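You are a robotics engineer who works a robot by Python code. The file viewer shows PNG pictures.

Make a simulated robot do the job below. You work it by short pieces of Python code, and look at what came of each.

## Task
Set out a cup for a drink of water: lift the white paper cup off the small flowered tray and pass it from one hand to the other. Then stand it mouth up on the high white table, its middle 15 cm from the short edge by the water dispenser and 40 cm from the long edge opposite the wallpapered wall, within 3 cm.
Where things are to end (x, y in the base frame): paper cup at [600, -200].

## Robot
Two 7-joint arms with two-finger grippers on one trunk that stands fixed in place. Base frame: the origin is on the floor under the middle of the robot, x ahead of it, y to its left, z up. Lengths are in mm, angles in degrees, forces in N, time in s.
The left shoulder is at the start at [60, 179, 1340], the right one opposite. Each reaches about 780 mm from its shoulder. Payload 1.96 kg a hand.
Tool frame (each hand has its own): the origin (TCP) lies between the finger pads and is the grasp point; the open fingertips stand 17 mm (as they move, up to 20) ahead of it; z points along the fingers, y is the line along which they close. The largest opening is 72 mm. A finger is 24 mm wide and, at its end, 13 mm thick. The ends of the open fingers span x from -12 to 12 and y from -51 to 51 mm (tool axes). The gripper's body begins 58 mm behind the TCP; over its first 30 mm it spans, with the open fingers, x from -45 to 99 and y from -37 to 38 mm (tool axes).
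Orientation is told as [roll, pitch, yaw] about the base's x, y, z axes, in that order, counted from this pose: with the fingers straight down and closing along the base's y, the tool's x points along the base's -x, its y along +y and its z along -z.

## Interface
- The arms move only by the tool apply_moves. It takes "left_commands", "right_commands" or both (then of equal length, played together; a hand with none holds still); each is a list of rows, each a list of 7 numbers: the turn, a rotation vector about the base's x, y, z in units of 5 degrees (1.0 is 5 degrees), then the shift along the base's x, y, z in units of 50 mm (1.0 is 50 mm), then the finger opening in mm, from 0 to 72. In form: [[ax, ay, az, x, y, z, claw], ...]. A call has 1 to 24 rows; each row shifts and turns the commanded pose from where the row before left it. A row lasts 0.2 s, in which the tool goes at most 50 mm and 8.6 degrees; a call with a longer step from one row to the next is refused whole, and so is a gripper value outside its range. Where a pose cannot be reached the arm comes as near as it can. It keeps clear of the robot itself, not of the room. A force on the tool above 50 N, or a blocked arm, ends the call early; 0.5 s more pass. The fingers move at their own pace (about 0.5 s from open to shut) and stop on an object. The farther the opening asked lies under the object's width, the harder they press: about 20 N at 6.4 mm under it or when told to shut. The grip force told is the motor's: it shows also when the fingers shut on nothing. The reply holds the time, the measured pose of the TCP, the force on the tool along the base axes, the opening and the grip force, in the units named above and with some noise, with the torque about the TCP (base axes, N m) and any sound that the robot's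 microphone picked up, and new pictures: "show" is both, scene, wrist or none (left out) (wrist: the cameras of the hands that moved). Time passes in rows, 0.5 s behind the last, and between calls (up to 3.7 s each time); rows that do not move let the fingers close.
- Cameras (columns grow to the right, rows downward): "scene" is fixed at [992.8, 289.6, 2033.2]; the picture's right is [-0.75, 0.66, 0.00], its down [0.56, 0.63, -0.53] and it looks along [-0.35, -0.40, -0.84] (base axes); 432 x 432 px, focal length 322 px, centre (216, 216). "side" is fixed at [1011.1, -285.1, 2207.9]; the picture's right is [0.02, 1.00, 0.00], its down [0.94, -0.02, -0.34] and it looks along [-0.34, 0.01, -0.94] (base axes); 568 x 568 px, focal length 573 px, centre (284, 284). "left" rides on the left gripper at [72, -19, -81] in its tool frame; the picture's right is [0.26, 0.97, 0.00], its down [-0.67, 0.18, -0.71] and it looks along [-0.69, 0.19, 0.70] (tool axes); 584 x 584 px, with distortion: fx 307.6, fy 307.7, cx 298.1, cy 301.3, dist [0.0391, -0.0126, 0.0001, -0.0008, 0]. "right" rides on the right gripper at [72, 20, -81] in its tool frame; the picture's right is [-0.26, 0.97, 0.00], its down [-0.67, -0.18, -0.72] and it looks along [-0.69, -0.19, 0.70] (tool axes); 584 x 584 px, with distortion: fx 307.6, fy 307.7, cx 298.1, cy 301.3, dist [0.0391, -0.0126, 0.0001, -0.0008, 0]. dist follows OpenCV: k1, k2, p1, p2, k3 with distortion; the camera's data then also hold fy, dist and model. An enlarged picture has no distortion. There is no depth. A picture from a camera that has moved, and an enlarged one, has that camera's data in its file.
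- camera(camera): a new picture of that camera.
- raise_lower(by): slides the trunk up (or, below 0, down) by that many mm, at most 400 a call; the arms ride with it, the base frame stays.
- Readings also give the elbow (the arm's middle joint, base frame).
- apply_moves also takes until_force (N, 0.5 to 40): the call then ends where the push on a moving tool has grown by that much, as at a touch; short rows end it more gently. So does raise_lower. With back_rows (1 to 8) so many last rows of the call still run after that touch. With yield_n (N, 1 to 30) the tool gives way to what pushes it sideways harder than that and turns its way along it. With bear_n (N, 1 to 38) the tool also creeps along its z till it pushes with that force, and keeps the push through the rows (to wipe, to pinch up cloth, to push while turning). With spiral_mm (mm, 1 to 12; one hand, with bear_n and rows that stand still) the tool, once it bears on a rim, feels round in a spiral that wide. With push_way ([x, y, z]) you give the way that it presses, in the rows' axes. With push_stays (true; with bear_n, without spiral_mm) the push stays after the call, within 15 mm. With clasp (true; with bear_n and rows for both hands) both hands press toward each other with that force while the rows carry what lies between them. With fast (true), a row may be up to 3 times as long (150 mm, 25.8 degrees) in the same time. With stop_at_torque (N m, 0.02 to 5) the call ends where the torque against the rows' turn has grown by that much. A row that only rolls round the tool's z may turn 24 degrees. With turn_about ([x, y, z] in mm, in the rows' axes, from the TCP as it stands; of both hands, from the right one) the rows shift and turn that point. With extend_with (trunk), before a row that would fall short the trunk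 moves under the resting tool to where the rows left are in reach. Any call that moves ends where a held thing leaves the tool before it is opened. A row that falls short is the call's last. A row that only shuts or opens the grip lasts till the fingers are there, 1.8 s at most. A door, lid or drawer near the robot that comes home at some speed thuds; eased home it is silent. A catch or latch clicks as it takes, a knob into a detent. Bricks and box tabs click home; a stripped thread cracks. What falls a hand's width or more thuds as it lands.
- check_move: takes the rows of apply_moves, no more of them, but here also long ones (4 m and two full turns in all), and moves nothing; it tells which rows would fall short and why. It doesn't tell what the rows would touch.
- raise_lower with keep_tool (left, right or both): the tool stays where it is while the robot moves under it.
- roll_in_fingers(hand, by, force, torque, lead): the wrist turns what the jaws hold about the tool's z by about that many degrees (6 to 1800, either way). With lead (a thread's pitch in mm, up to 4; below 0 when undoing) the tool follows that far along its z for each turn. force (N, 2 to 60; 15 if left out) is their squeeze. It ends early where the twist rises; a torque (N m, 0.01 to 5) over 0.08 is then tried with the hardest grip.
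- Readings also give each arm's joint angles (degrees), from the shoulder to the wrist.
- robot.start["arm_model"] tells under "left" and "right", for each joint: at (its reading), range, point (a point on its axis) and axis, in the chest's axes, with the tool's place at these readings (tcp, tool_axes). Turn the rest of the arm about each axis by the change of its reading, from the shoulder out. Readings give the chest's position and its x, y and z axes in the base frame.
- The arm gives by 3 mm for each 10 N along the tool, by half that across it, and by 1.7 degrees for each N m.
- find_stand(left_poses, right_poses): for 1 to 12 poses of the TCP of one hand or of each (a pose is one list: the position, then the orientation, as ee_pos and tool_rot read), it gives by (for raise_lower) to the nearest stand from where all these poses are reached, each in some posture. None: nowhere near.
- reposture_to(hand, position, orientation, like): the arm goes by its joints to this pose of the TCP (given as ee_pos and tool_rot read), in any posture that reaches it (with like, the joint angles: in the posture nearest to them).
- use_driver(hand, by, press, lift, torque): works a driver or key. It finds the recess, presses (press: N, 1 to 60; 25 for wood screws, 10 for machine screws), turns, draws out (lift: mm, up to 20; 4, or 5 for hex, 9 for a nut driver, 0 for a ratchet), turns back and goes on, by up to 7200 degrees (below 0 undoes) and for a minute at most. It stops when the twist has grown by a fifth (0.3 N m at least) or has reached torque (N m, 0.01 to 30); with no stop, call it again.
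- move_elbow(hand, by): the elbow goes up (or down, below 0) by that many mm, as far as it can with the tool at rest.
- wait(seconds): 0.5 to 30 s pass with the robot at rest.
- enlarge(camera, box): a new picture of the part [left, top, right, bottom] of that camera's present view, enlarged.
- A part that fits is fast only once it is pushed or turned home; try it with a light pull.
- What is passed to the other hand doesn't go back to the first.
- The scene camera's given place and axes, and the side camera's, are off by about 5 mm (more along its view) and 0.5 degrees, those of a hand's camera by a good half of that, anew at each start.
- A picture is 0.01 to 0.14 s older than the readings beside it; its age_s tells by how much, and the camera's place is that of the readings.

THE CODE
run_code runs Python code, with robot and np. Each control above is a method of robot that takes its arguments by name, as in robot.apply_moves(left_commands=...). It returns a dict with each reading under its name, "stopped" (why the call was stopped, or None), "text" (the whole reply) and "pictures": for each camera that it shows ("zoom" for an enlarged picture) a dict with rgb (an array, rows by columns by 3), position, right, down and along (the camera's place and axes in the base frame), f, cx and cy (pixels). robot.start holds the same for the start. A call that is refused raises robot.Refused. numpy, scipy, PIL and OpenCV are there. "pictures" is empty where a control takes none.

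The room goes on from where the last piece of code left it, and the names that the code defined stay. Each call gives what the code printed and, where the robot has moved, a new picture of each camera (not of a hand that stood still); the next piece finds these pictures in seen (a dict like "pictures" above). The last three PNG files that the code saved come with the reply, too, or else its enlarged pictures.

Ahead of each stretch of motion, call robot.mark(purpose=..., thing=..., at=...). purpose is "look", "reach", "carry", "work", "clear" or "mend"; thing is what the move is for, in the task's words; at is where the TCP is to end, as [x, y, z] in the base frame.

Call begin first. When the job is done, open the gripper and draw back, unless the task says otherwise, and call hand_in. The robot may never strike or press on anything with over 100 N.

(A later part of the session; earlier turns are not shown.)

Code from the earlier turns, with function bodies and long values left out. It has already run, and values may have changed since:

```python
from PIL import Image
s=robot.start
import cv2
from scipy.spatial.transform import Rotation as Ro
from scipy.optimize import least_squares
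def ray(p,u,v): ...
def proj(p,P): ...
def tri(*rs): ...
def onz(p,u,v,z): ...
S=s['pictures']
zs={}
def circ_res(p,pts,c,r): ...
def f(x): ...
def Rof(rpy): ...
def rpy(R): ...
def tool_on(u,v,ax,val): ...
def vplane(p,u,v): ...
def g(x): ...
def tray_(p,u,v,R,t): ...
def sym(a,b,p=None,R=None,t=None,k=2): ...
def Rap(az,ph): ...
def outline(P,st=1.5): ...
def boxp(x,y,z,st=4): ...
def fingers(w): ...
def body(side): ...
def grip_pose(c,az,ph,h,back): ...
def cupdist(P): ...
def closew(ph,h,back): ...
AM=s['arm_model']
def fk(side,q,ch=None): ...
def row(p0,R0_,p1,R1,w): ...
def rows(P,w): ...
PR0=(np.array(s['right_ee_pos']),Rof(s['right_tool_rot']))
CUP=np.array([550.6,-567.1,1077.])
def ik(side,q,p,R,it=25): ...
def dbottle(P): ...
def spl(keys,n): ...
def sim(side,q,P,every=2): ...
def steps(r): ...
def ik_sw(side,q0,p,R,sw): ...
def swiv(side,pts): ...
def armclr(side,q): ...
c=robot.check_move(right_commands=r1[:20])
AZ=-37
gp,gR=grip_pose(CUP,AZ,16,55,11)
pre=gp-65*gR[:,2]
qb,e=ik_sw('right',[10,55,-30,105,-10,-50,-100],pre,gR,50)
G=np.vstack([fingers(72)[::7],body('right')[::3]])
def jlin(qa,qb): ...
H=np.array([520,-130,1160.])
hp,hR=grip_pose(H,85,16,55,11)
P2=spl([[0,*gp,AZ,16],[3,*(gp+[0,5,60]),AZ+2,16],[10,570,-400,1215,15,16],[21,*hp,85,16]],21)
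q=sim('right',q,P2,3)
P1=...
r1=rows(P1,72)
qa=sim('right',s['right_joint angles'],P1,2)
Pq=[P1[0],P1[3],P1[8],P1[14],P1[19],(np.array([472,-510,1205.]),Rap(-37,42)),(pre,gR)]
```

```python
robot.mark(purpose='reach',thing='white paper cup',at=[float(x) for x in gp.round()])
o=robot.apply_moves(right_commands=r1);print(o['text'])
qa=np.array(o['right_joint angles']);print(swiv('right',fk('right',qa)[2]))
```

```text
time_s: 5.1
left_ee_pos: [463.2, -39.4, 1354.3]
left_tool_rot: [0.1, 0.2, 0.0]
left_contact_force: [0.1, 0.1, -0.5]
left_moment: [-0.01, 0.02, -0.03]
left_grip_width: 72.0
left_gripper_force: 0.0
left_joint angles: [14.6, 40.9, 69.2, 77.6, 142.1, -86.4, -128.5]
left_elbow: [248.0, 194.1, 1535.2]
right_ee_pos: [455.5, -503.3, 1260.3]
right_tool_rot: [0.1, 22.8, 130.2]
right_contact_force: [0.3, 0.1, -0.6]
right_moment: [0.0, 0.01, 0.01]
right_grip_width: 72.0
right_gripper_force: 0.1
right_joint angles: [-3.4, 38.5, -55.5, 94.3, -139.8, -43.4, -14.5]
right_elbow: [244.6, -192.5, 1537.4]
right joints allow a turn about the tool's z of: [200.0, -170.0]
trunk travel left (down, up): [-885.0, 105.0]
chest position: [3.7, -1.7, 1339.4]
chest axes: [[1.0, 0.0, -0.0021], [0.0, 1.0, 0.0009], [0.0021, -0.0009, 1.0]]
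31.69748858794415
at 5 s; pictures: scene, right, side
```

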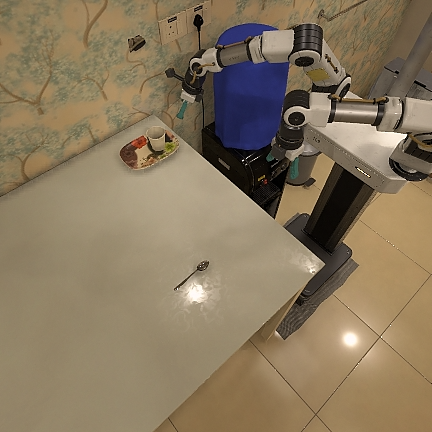

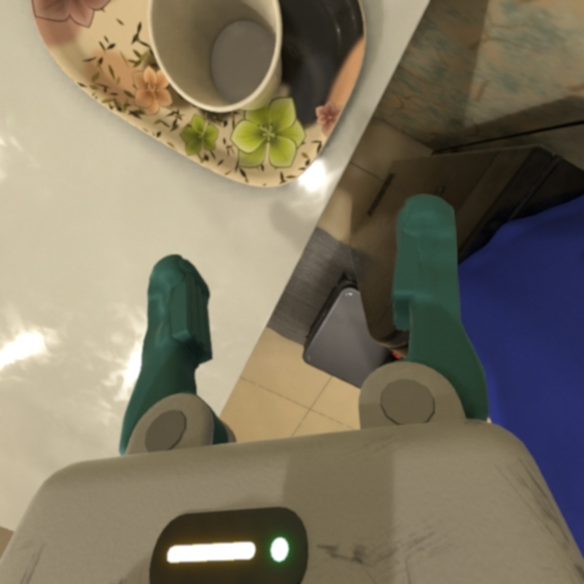

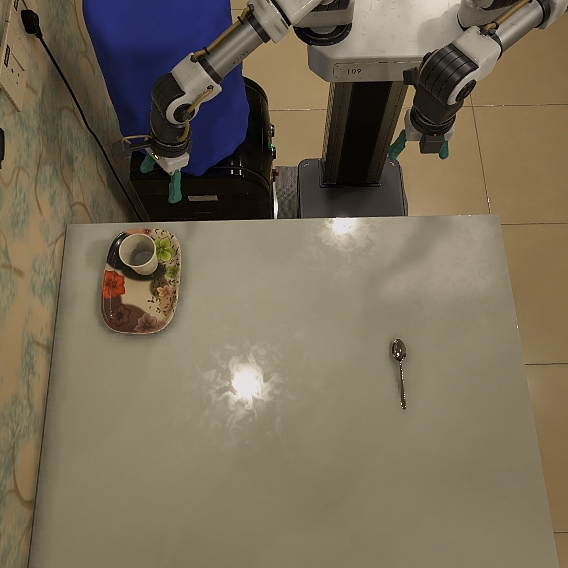

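```python
W1=seen['right']
CH=np.array(o['chest position']);CA=np.array(o['chest axes']).T
print('green flower',tri(ray(zs['cupS'],968/2,468/2),ray(zs['cupC'],727/2,628/2),ray(W1,268,133)))
def draw(p,c,name,k=2,R=np.eye(3),H_=74):
    im=cv2.resize(p['rgb'],None,fx=k,fy=k,interpolation=cv2.INTER_CUBIC)
    for z,r_,col in [(0,25.6,(255,0,0)),(H_,36.9,(0,255,0))]:
        t=np.linspace(0,2*np.pi,90);C=np.c_[r_*np.cos(t),r_*np.sin(t),z+0*t]@R.T+c
        cv2.polylines(im,[(proj(p,C)*k).round().astype(np.int32)],True,col,1)
    Image.fromarray(im).save(name)
draw(W1,CUP,'w1.png')
for back,up,ph,sw in [(80,25,22,45),(75,30,24,45)]:
    pre=gp-back*gR[:,2]+[0,0,up];pR=Rap(AZ,ph)
    qb,e=ik_sw('right',[10,55,-30,105,-10,-50,-100],pre,pR,sw);print(pre,qb.round(),e)
    jlin(qa,qb)
```

```text
green flower (array([ 519.4, -538.9, 1076.2]), [3.2, 5.9, 5.0])
[ 480.3991914  -514.19989636 1179.05098847] [  -7.   60.  -52.  115.  -10.  -48. -129.] 4.5474735088646414e-14
0.0 [ 454. -502. 1263.] [ 0.25 -0.3  -0.92] elb [ 246. -195. 1539.] arm 124 hand-bottle 126 ymin -581 zmin 1243 cup 117
0.1 [ 469. -483. 1242.] [ 0.33 -0.21 -0.92] elb [ 254. -193. 1532.] arm 117 hand-bottle 121 ymin -567 zmin 1219 cup 104
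0.2 [ 483. -467. 1224.] [ 0.42 -0.15 -0.9 ] elb [ 261. -191. 1524.] arm 111 hand-bottle 111 ymin -554 zmin 1198 cup 84
0.3 [ 495. -456. 1211.] [ 0.5  -0.11 -0.86] elb [ 268. -190. 1517.] arm 106 hand-bottle 103 ymin -545 zmin 1181 cup 70
0.4 [ 506. -451. 1201.] [ 0.59 -0.1  -0.8 ] elb [ 275. -188. 1509.] arm 102 hand-bottle 99 ymin -538 zmin 1169 cup 60
0.5 [ 513. -451. 1193.] [ 0.66 -0.12 -0.74] elb [ 281. -186. 1501.] arm 99 hand-bottle 94 ymin -534 zmin 1161 cup 51
0.6 [ 517. -456. 1188.] [ 0.72 -0.16 -0.67] elb [ 287. -183. 1492.] arm 95 hand-bottle 89 ymin -533 zmin 1156 cup 42
0.7 [ 517. -466. 1184.] [ 0.76 -0.24 -0.6 ] elb [ 292. -181. 1484.] arm 88 hand-bottle 84 ymin -534 zmin 1155 cup 34
0.8 [ 511. -480. 1181.] [ 0.78 -0.33 -0.52] elb [ 298. -179. 1475.] arm 81 hand-bottle 77 ymin -535 zmin 1156 cup 31
0.9 [ 499. -496. 1180.] [ 0.78 -0.44 -0.45] elb [ 303. -177. 1466.] arm 72 hand-bottle 70 ymin -547 zmin 1158 cup 35
1.0 [ 480. -514. 1179.] [ 0.74 -0.56 -0.37] elb [ 307. -175. 1457.] arm 63 hand-bottle 62 ymin -564 zmin 1159 cup 52
[ 484.23768003 -517.09240501 1182.67280169] [  -7.   59.  -53.  113.  -14.  -45. -126.] 6.821210263296962e-14
0.0 [ 454. -502. 1263.] [ 0.25 -0.3  -0.92] elb [ 246. -195. 1539.] arm 124 hand-bottle 126 ymin -581 zmin 1243 cup 117
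0.1 [ 469. -484. 1243.] [ 0.33 -0.22 -0.92] elb [ 254. -193. 1532.] arm 117 hand-bottle 122 ymin -568 zmin 1221 cup 105
0.2 [ 482. -471. 1227.] [ 0.41 -0.16 -0.9 ] elb [ 261. -192. 1525.] arm 111 hand-bottle 112 ymin -557 zmin 1201 cup 85
0.3 [ 494. -461. 1215.] [ 0.5  -0.13 -0.86] elb [ 267. -190. 1518.] arm 106 hand-bottle 103 ymin -548 zmin 1186 cup 70
0.4 [ 505. -457. 1205.] [ 0.58 -0.12 -0.81] elb [ 274. -188. 1510.] arm 102 hand-bottle 99 ymin -542 zmin 1174 cup 59
0.5 [ 512. -457. 1198.] [ 0.65 -0.14 -0.75] elb [ 280. -186. 1502.] arm 99 hand-bottle 95 ymin -539 zmin 1167 cup 50
0.6 [ 516. -462. 1192.] [ 0.7  -0.19 -0.68] elb [ 285. -184. 1494.] arm 96 hand-bottle 90 ymin -538 zmin 1162 cup 41
0.7 [ 516. -472. 1188.] [ 0.75 -0.25 -0.62] elb [ 291. -182. 1486.] arm 90 hand-bottle 85 ymin -538 zmin 1160 cup 34
0.8 [ 511. -485. 1185.] [ 0.77 -0.34 -0.55] elb [ 296. -179. 1478.] arm 83 hand-bottle 79 ymin -539 zmin 1160 cup 31
0.9 [ 500. -500. 1184.] [ 0.76 -0.44 -0.48] elb [ 301. -177. 1469.] arm 75 hand-bottle 72 ymin -551 zmin 1162 cup 34
1.0 [ 484. -517. 1183.] [ 0.73 -0.55 -0.41] elb [ 305. -175. 1460.] arm 67 hand-bottle 65 ymin -567 zmin 1165 cup 49
at 5 s; pictures: w1.png
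```

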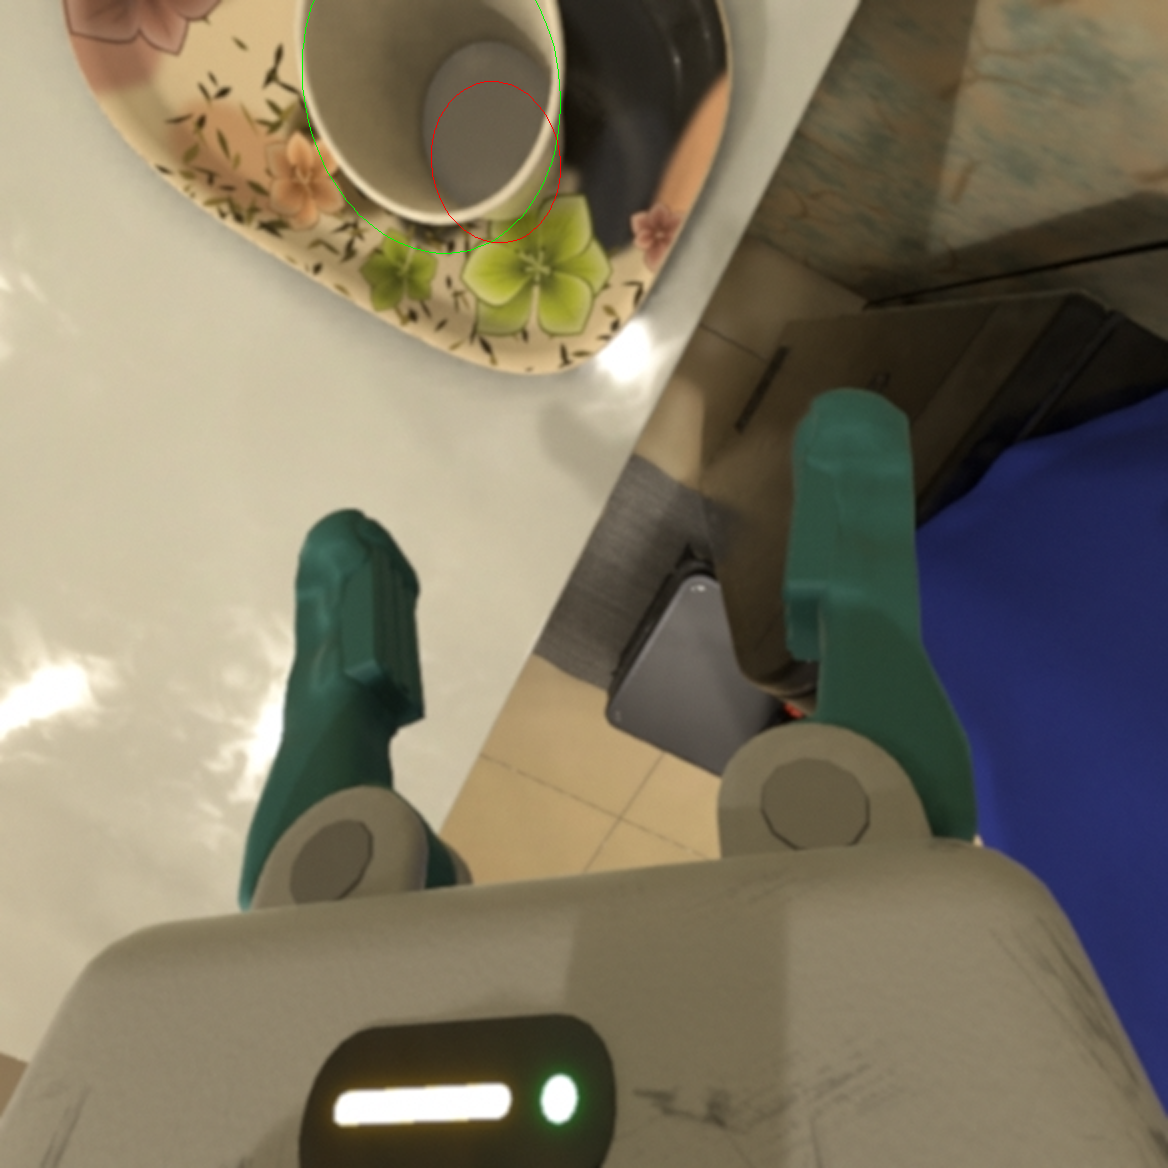

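```python
pre=np.array([484.,-518,1178]);pR=Rap(AZ,22)
qb,e=ik_sw('right',[10,55,-30,105,-10,-50,-100],pre,pR,45)
o=robot.reposture_to(hand='right',position=pre.tolist(),orientation=rpy(pR).tolist(),like=qb.tolist());print(o['text'])
W2=robot.camera(camera='right')['pictures']['right']
draw(W2,CUP+[4,-4,0],'w2.png')
```

```text
time_s: 7.7
left_ee_pos: [463.3, -39.1, 1354.1]
left_tool_rot: [0.1, 0.2, 0.0]
left_contact_force: [-0.1, 0.2, -0.5]
left_moment: [-0.02, -0.01, 0.01]
left_grip_width: 72.0
left_gripper_force: 0.1
left_joint angles: [14.7, 40.9, 69.3, 77.6, 142.1, -86.4, -128.5]
left_elbow: [250.2, 195.6, 1537.2]
right_ee_pos: [483.9, -519.2, 1178.2]
right_tool_rot: [-0.6, 67.9, 142.6]
right_contact_force: [0.1, -0.5, 0.2]
right_moment: [-0.02, -0.01, 0.0]
right_grip_width: 72.0
right_gripper_force: 0.0
right_joint angles: [-7.5, 61.2, -53.6, 114.0, -10.4, -48.5, -127.4]
right_elbow: [307.4, -174.8, 1452.7]
trunk travel left (down, up): [-885.0, 105.0]
chest position: [3.8, -1.6, 1338.9]
chest axes: [[1.0, 0.0, -0.0022], [0.0, 1.0, 0.0009], [0.0022, -0.0009, 1.0]]
at 8 s; pictures: scene, right, side, w2.png
```

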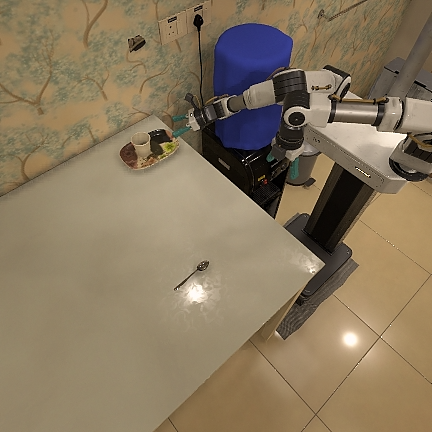

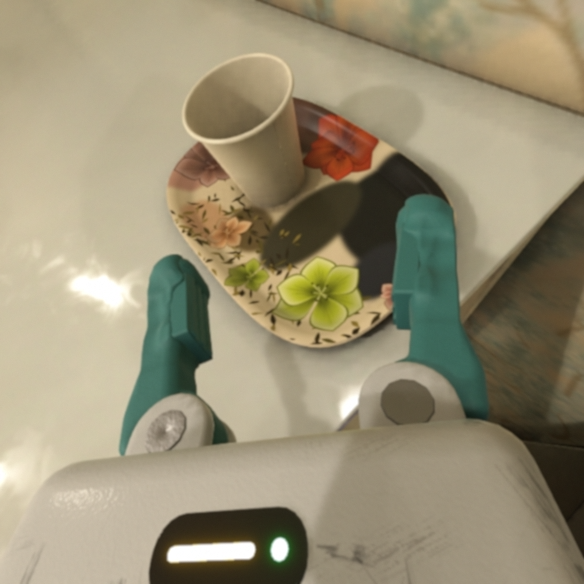

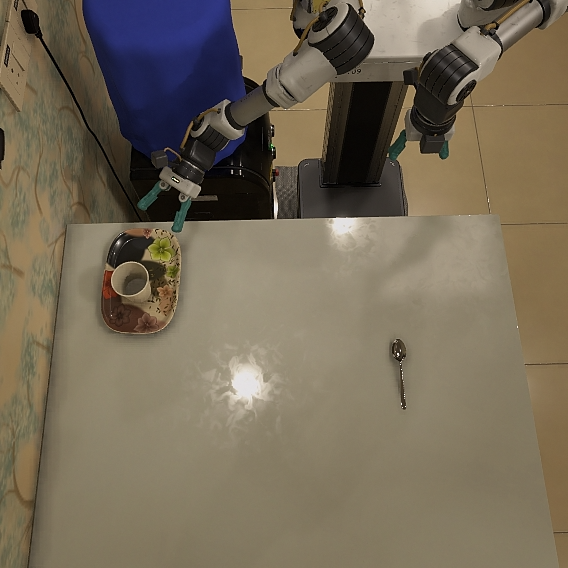

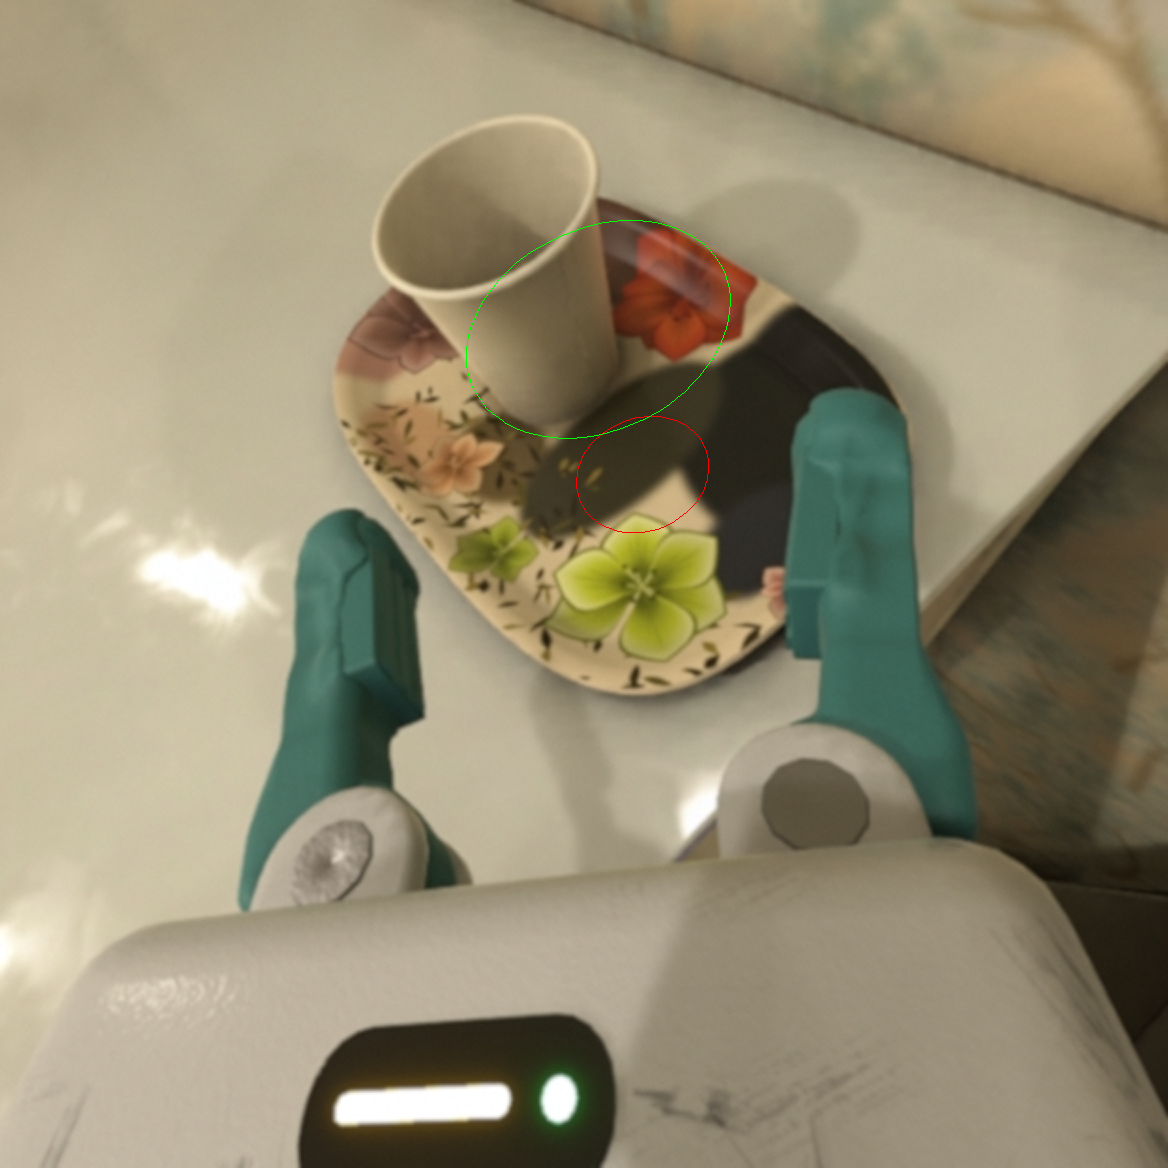

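```python
def Z(nm,cam,box,k=2,gamma=1):
    zs[nm]=robot.enlarge(camera=cam,box=box)['pictures']['zoom']
    a=(255*(zs[nm]['rgb']/255.)**gamma).astype(np.uint8)
    Image.fromarray(a).resize((a.shape[1]*k,a.shape[0]*k),Image.LANCZOS).save(nm+'.png');return zs[nm]
Z('s2','side',[90,220,200,330]);Z('c2','scene',[110,105,190,185]);Z('r2','right',[160,40,340,220]);
O2=o
```

```text
at 8 s; pictures: s2.png, c2.png, r2.png
```

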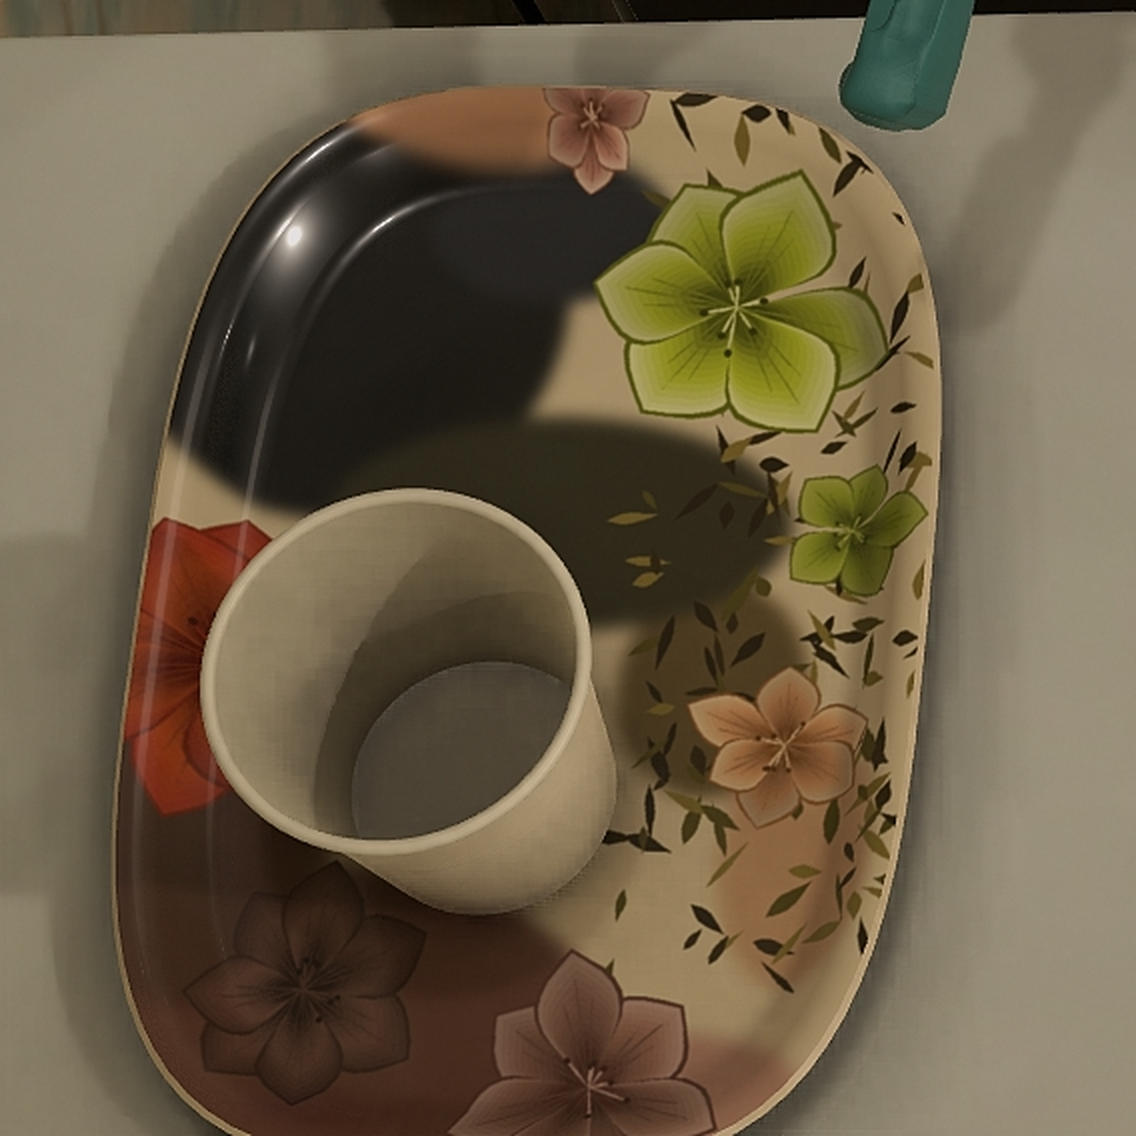

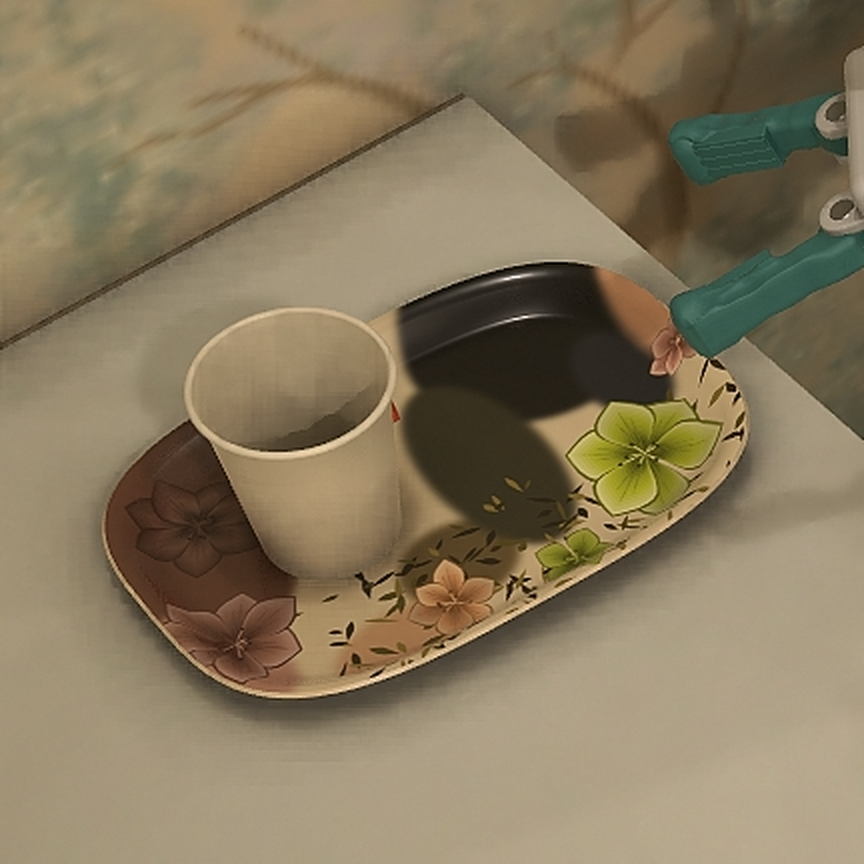

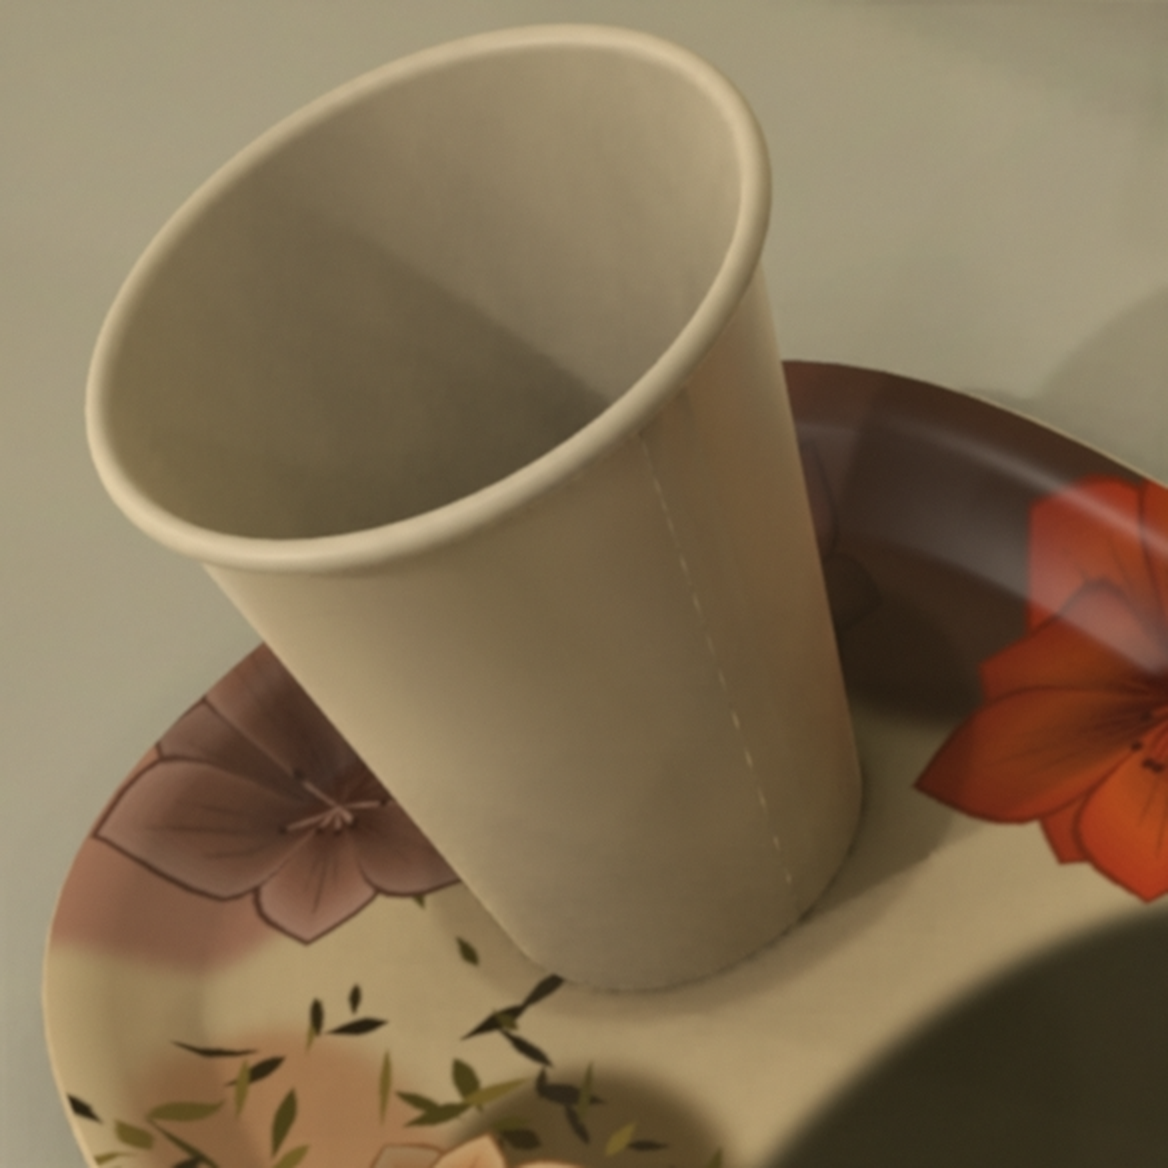

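```python
Z('sg','side',[125,150,215,240],gamma=.7);Z('cg','scene',[165,95,220,150],gamma=.7);Z('rg','right',[100,130,500,530],gamma=.7);
```

```text
at 8 s; pictures: sg.png, cg.png, rg.png
```

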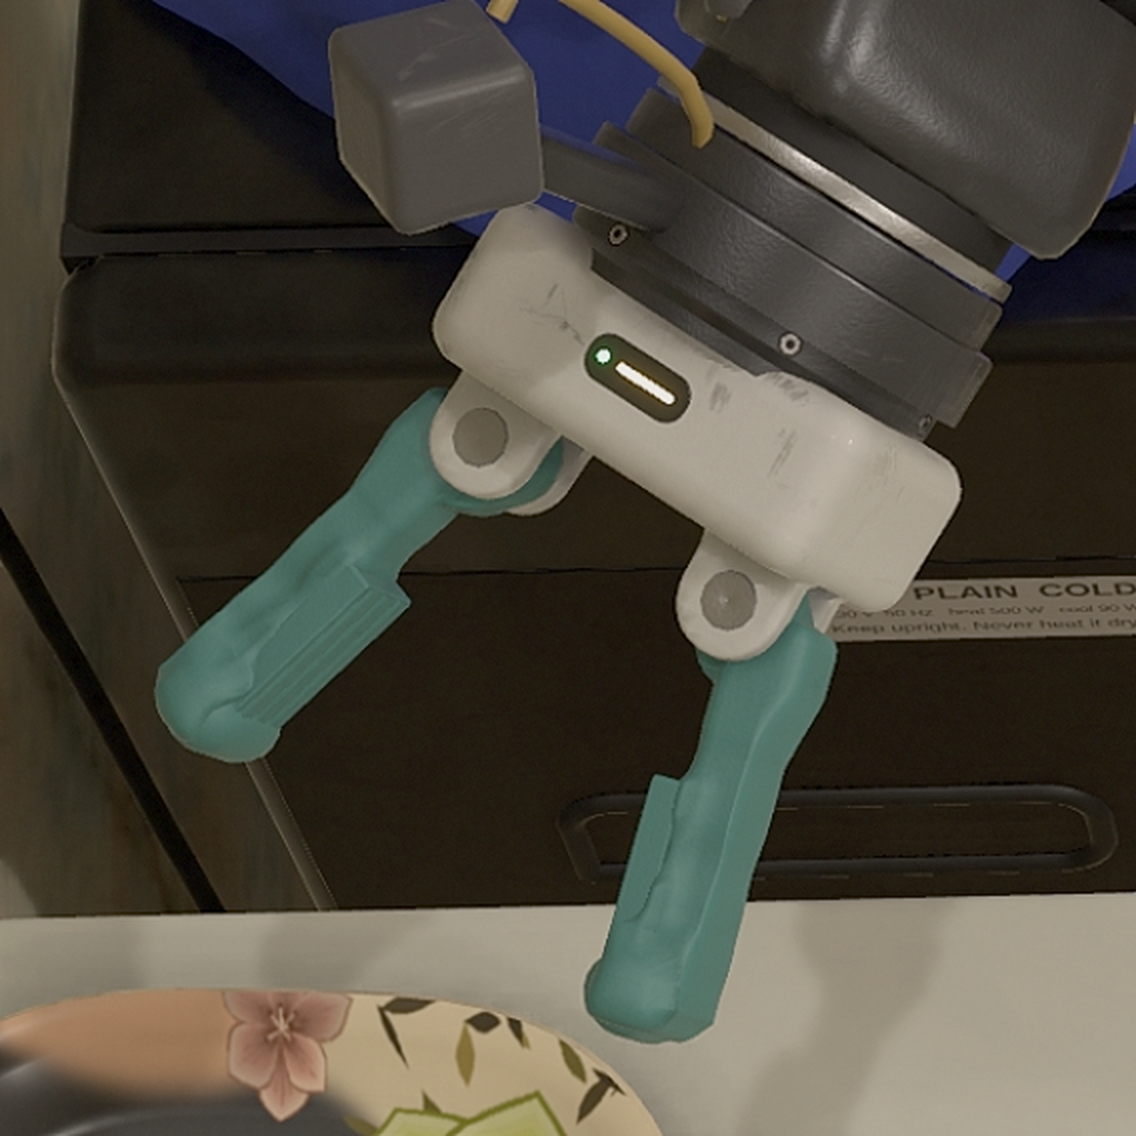

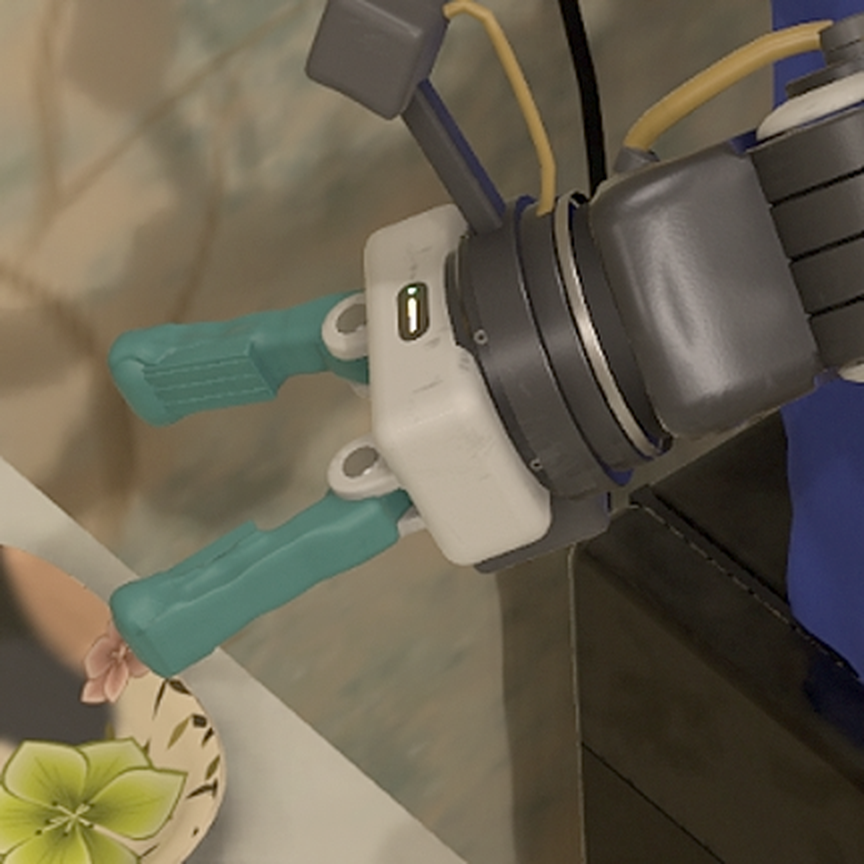

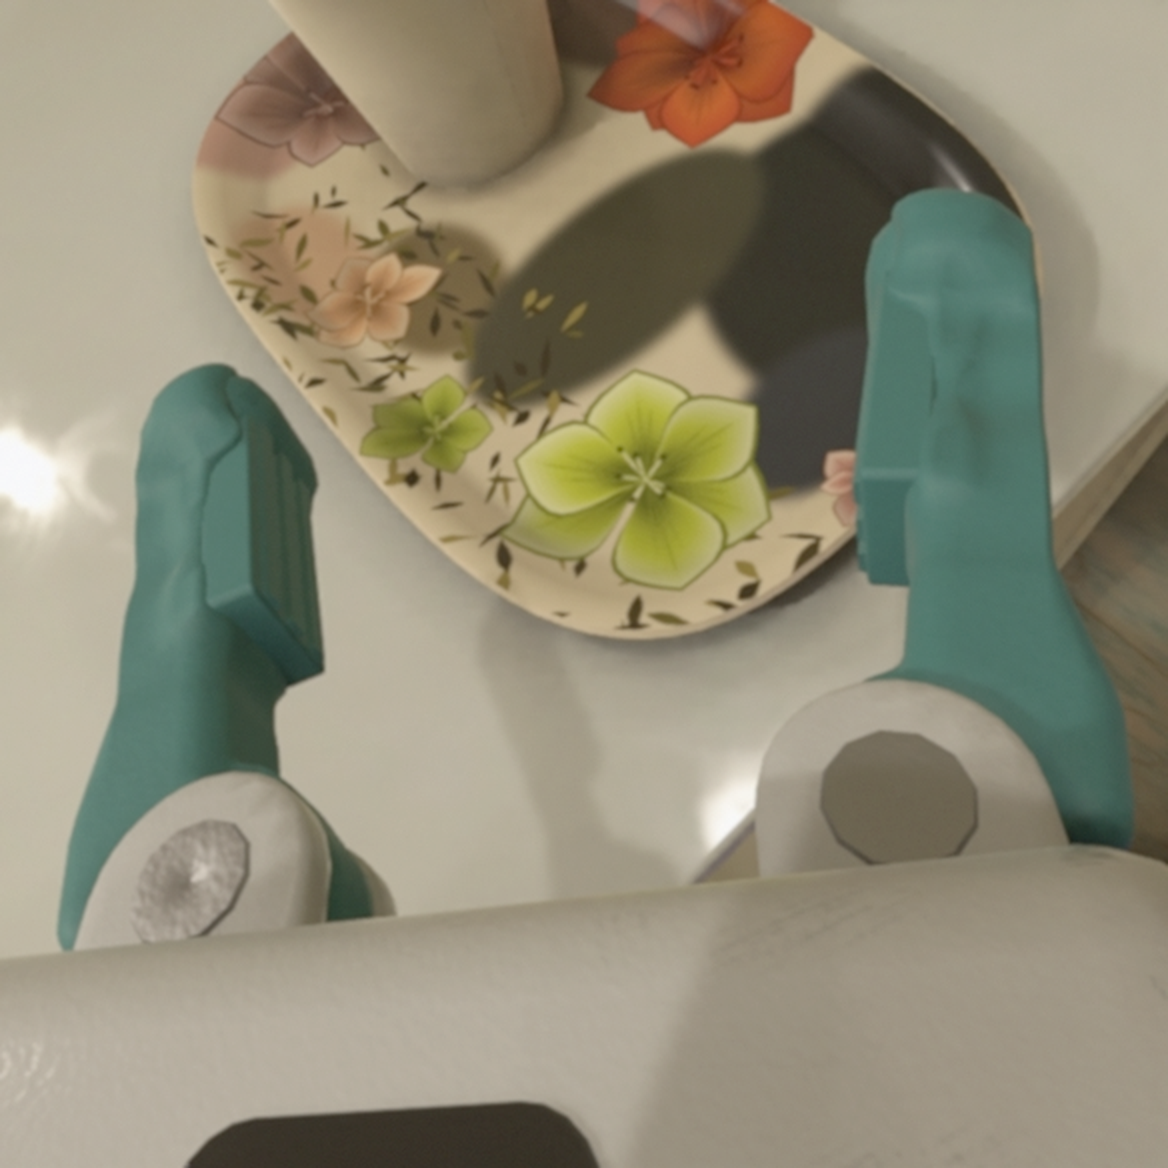

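```python
def corr(p,c):
    B=np.c_[p['right'],p['down'],p['along']];B2=B@Ro.from_rotvec(np.radians(c[3:6])).as_matrix()
    q=dict(p);q['position']=np.array(p['position'])+B@c[:3];q['right'],q['down'],q['along']=B2.T;return q
CAMS=['side','scene','right','left']
pose=lambda o,sd:(np.array(o[sd+'_ee_pos']),Rof(o[sd+'_tool_rot']))
T2=pose(O2,'right')
OBS=[] # (cam,pic,u,v,name,frame,sign)
def ob(name,lst,fr=None,sg=(1,1,1)):
    for cam,p,u,v in lst: OBS.append((cam,p,u/2,v/2,name,fr,np.array(sg,float)))
ob('green',[('side',zs['s2'],735,312),('scene',zs['c2'],641,454),('right',W1,536,266),('right',zs['rg'],643,476)])
ob('sgreen',[('side',zs['s2'],849,533),('scene',zs['c2'],575,555),('right',W1,405,271),('right',zs['rg'],436,430)])
ob('peach',[('side',zs['s2'],783,748),('scene',zs['c2'],454,603),('right',W1,305,178),('right',zs['rg'],371,298)])
ob('pink',[('side',zs['s2'],592,117),('scene',zs['cupC'],792,402),('right',W1,658,234)])
ob('mauve',[('side',zs['s2'],594,1082),('scene',zs['c2'],240,645),('right',zs['r2'],337,815)])
ob('mtip',[('side',zs['s2'],572,951),('scene',zs['c2'],296,597),('right',zs['r2'],307,943)])
ob('gtip',[('side',zs['s2'],596,283),('scene',zs['c2'],611,402),('right',zs['rg'],757,405),('right',W1,584,196)])
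ob('cw',[('side',zs['c'],266,898),('scene',zs['c2'],464,96),('right',zs['rf'],585,424)])
ob('cl',[('side',zs['a'],588,410),('scene',zs['b'],422,408),('left',S['left'],1024,284)])
ob('piv',[('side',zs['sg'],481,436),('scene',zs['cg'],354,318),('right',zs['rg'],899,799)],T2)
ob('piv',[('side',zs['sg'],729,600),('scene',zs['cg'],360,461),('right',zs['rg'],191,882)],T2,(1,-1,1))
ob('pad',[('side',zs['sg'],353,565),('scene',zs['cg'],251,346),('right',zs['rg'],862,474)],T2)
ob('pad',[('side',zs['sg'],653,775),('scene',zs['cg'],252,521),('right',zs['rg'],253,591)],T2,(1,-1,1))
ob('pad',[('side',zs['sg'],410,603),('scene',zs['cg'],275,398),('right',zs['rg'],870,582)],T2,(-1,1,1))
ob('pad',[('right',zs['rg'],324,670)],T2,(-1,-1,1))
ob('led',[('side',zs['sg'],603,356),('scene',zs['cg'],412,291),('right',W2,559,1098)],T2)
def bundle():
    names=sorted({o[4] for o in OBS});x0=list(np.zeros(24))
    for n in names:
        rs=[]
        for cam,p,u,v,nm,fr,sg in OBS:
            if nm==n:
                o_,d=ray(p,u,v)
                if fr: o_,d=fr[1].T@(o_-fr[0])*sg,fr[1].T@d*sg
                rs.append((o_,d))
        x0+=list(tri(*rs)[0])
    sig=np.r_[4,4,8,.4,.4,.4,4,4,8,.4,.4,.4,2.5,2.5,4,.3,.3,.3,2.5,2.5,4,.3,.3,.3]
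    def f(x):
        r=list(x[:24]/sig)
        for cam,p,u,v,nm,fr,sg in OBS:
            i=CAMS.index(cam);q=corr(p,x[6*i:6*i+6]);j=24+3*names.index(nm);P=x[j:j+3]*sg
            if fr: P=fr[1]@P+fr[0]
            dist=np.linalg.norm(P-q['position'])
            e=(proj(q,P)[0]-[u,v])/q['f']*((P-q['position'])@q['along'])
            r+=list(e/(0.5 if i<2 else 0.15+dist*0.002))
        return np.array(r)
    r=least_squares(f,x0,loss='soft_l1')
    C={c:r.x[6*i:6*i+6] for i,c in enumerate(CAMS)};Pn={n:r.x[24+3*i:27+3*i] for i,n in enumerate(names)}
    for c in C: print(c,C[c].round(2))
    for n in Pn: print(n,Pn[n].round(1))
    print('res',np.abs(r.fun[24:]).max().round(2),r.fun[24:].std().round(2));return C,Pn
CC,PN=bundle()
def fitcup(items,x0,fixed=None):
    def f(x):
        cx,cy,zb=x[:3];h,rt,rb=x[3:] if fixed is None else fixed;r=[]
        t=np.linspace(0,2*np.pi,721)
        for cam,p,rim,bas in items:
            q=corr(p,CC[cam])
            for pts,z,rr,tube in ((rim,zb+h,rt,1.4),(bas,zb,rb,0)):
                for u,v in pts:
                    o_,d=ray(q,u/2,v/2);C=np.c_[cx+rr*np.cos(t),cy+rr*np.sin(t),z+0*t]
                    sgn=np.sign(np.linalg.norm(onz(q,u/2,v/2,z)[:2]-[cx,cy])-rr)
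                    D=np.linalg.norm(np.cross(C-o_,d),axis=1);k=D.argmin();tg=np.array([-np.sin(t[k]),np.cos(t[k]),0]);n=np.cross(tg,d);n/=np.linalg.norm(n)
                    r.append(sgn*abs((C[k]-o_)@n)-tube)
        return np.array(r)
    r=least_squares(f,x0,diff_step=1e-5);print(r.x.round(1),'res',np.abs(r.fun).max().round(2));return r.x
it=[('side',zs['s2'],[(415,487),(300,518),(228,595),(201,685),(235,785),(380,856),(500,818),(570,740),(592,655),(560,555),(490,503)],[(420,900),(480,915),(545,895),(595,848),(615,795)]),
('scene',zs['c2'],[(300,307),(225,330),(184,390),(208,438),(280,461),(360,432),(398,372),(370,325)],[(290,576),(320,582),(375,568),(398,540)]),
('right',zs['r2'],[(570,24),(400,57),(250,143),(135,270),(86,410),(130,520),(310,573),(500,515),(660,412),(745,290),(771,185),(715,65)],[(560,975),(630,991),(720,973),(800,921),(850,850)])]
x=fitcup(it,[612,-578,1076,74,35.5,25.6]);DIM=x[3:]
for i in it: fitcup([i],x[:3],DIM)
```

```text
side [ 0.15 -1.62  3.17  0.17 -0.07 -0.17]
scene [-1.41  1.02  6.09  0.06 -0.02 -0.45]
right [ 3.53  1.33  6.28 -0.35 -0.26 -0.16]
left [ 0.14 -0.83 -1.34  0.09  0.04 -0.04]
cl [ 446.2  199.5 1071.9]
cw [ 452.1 -748.4 1072.6]
green [ 518.2 -538.4 1075.2]
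gtip [ 510.7 -568.1 1074.8]
led [ 24.2   6.6 -73.3]
mauve [ 683.4 -557.5 1074.8]
mtip [ 661.3 -549.2 1091.1]
pad [  7.5  29.  -22.1]
peach [ 613.9 -524.1 1074.7]
pink [ 477.8 -568.4 1085. ]
piv [  8.8  25.  -51.4]
sgreen [ 567.5 -512.4 1075.7]
res 20.9 2.93
[ 627.4 -579.8 1078.5   75.9   35.    22.7] res 3.8
[ 632.2 -574.9 1098.3] res 1.45
[ 634.3 -565.5 1090.2] res 1.14
[ 634.1 -583.5 1074.6] res 0.82
at 8 s; pictures: none, as the robot has not moved
```

```python
OBS=[o_ for o_ in OBS if o_[4]!='mtip']
CC,PN=bundle()
for cam,p,u,v,nm,fr,sg in OBS:
    q=corr(p,CC[cam]);P=PN[nm]*sg
    if fr: P=fr[1]@P+fr[0]
    e=(proj(q,P)[0]-[u,v])/q['f']*((P-q['position'])@q['along'])
    if np.abs(e).max()>0.6: print(cam,nm,sg,e.round(1))
print('rim',tri(ray(corr(zs['s2'],CC['side']),396/2,671/2),ray(corr(zs['c2'],CC['scene']),291/2,384/2)))
for i in it: fitcup([i],[620,-580,1075],[74,35.5,25.6])
x=fitcup(it,[620,-580,1075,74,35.5,25.6])
```

```text
side [-0.23 -2.    2.08  0.13 -0.06 -0.09]
scene [-1.71  1.52  5.19  0.06 -0.02 -0.37]
right [ 3.59  1.32  6.24 -0.34 -0.3  -0.2 ]
left [ 0.13 -0.47 -0.84  0.05  0.03 -0.02]
cl [ 447.2  200.  1071.5]
cw [ 451.9 -748.7 1072.6]
green [ 518.4 -538.4 1075.3]
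gtip [ 510.9 -568.1 1075. ]
led [ 24.1   6.6 -73.3]
mauve [ 683.7 -557.8 1075. ]
pad [  7.5  29.  -22.1]
peach [ 614.2 -524.2 1074.8]
pink [ 478.  -568.4 1085.1]
piv [  8.8  25.  -51.4]
sgreen [ 567.8 -512.5 1075.8]
res 5.63 0.98
right sgreen [1. 1. 1.] [-0.9 -0.1]
right sgreen [1. 1. 1.] [ 0.4 -1.2]
right peach [1. 1. 1.] [-0.3  1.6]
side pad [1. 1. 1.] [2.3 2.8]
scene pad [1. 1. 1.] [-0.9  1.6]
rim (array([ 625.5, -582.3, 1149.4]), [2.2, 2.2])
[ 621.9 -582.9 1073.4] res 0.49
[ 628.2 -580.7 1077.2] res 0.96
[ 637.7 -584.9 1074.6] res 0.46
[ 627.5 -580.  1078.6   76.    35.    22.7] res 3.82
at 8 s; pictures: none, as the robot has not moved
```

```python
OBS=[o_ for o_ in OBS if not(o_[4]=='pad' and o_[0] in('side','scene') and tuple(o_[6])==(1,1,1))]
CC,PN=bundle()
ims=[]
for i in range(4):
    e=robot.enlarge(camera='side',box=[90,225,200,335]);ims.append(e['pictures']['zoom']['rgb']);print(e.get('time_s'),e['text'][:80])
Image.fromarray(np.vstack([np.hstack(ims[:2]),np.hstack(ims[2:])])).save('seq.png')
```

```text
side [-0.73 -1.86  2.24  0.15 -0.04 -0.06]
scene [-1.97  1.56  5.42  0.07 -0.01 -0.35]
right [ 3.51  1.53  6.39 -0.3  -0.26 -0.18]
left [ 0.12 -0.42 -0.76  0.05  0.03 -0.02]
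cl [ 447.3  199.9 1071.8]
cw [ 451.6 -748.5 1073. ]
green [ 518.2 -538.4 1075.6]
gtip [ 510.7 -568.1 1075.3]
led [ 24.3   6.6 -73.4]
mauve [ 683.3 -557.9 1075.1]
pad [  7.3  28.8 -22.2]
peach [ 613.9 -524.3 1075. ]
pink [ 477.8 -568.3 1085.5]
piv [  9.   24.9 -51.6]
sgreen [ 567.5 -512.5 1076.1]
res 2.0 0.49
None 5.16 times; it has an f, cx and cy of its own
None 5.16 times; it has an f, cx and cy of its own
None 5.16 times; it has an f, cx and cy of its own
None 5.16 times; it has an f, cx and cy of its own
at 8 s; pictures: seq.png
```

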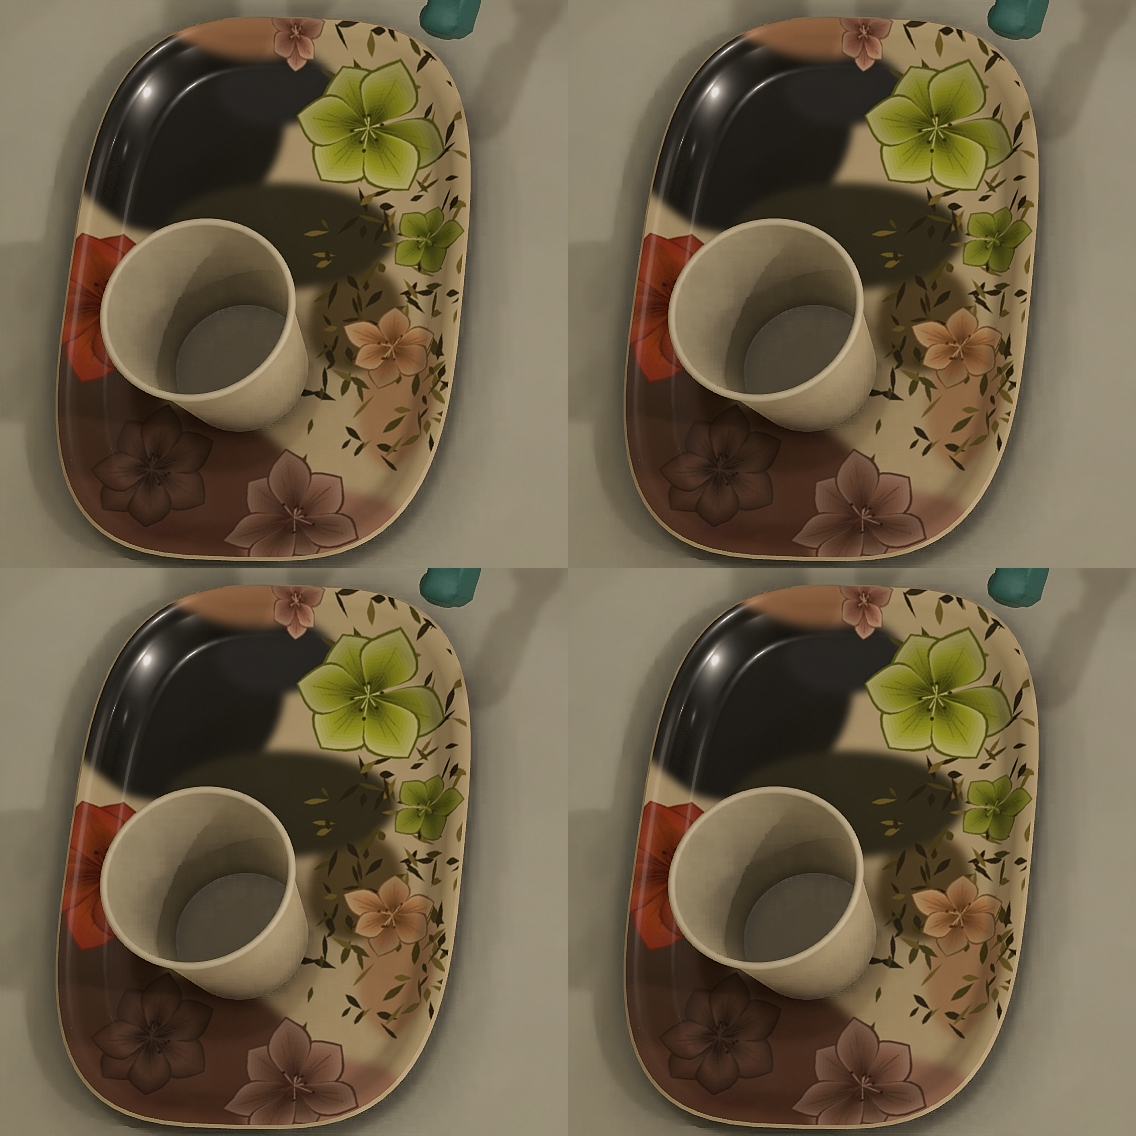

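```python
print([(k,zs[k]['age_s']) for k in ('s2','c2','r2')])
o=robot.wait(seconds=1.0);print(o['text'])
Z('s3','side',[90,235,200,345]);Z('c3','scene',[105,110,185,190]);Z('r3','right',[130,20,330,220]);
```

```text
[('s2', 0.121), ('c2', 0.105), ('r2', 0.033)]
time_s: 8.9
left_ee_pos: [463.3, -39.1, 1354.1]
left_tool_rot: [0.1, 0.2, 0.0]
left_contact_force: [-1.0, 0.4, -0.4]
left_mean force: [0.05, 0.12, 0.08]
left_moment: [-0.03, 0.0, 0.01]
left_grip_width: 72.0
left_gripper_force: 0.1
left_joint angles: [14.7, 40.9, 69.3, 77.6, 142.1, -86.4, -128.5]
left_elbow: [250.2, 195.6, 1537.2]
right_ee_pos: [484.2, -519.0, 1178.3]
right_tool_rot: [-0.7, 67.9, 142.5]
right_contact_force: [0.0, 0.7, 0.2]
right_mean force: [-0.1, 0.09, -0.19]
right_moment: [-0.01, -0.02, -0.03]
right_grip_width: 72.0
right_gripper_force: 0.1
right_joint angles: [-7.6, 61.2, -53.6, 114.0, -10.3, -48.4, -127.3]
right_elbow: [307.4, -174.8, 1452.7]
trunk travel left (down, up): [-885.0, 105.0]
chest position: [3.9, -1.6, 1338.9]
chest axes: [[1.0, 0.0, -0.0022], [0.0, 1.0, 0.0009], [0.0022, -0.0009, 1.0]]
at 9 s; pictures: scene, side, s3.png, c3.png, r3.png
```

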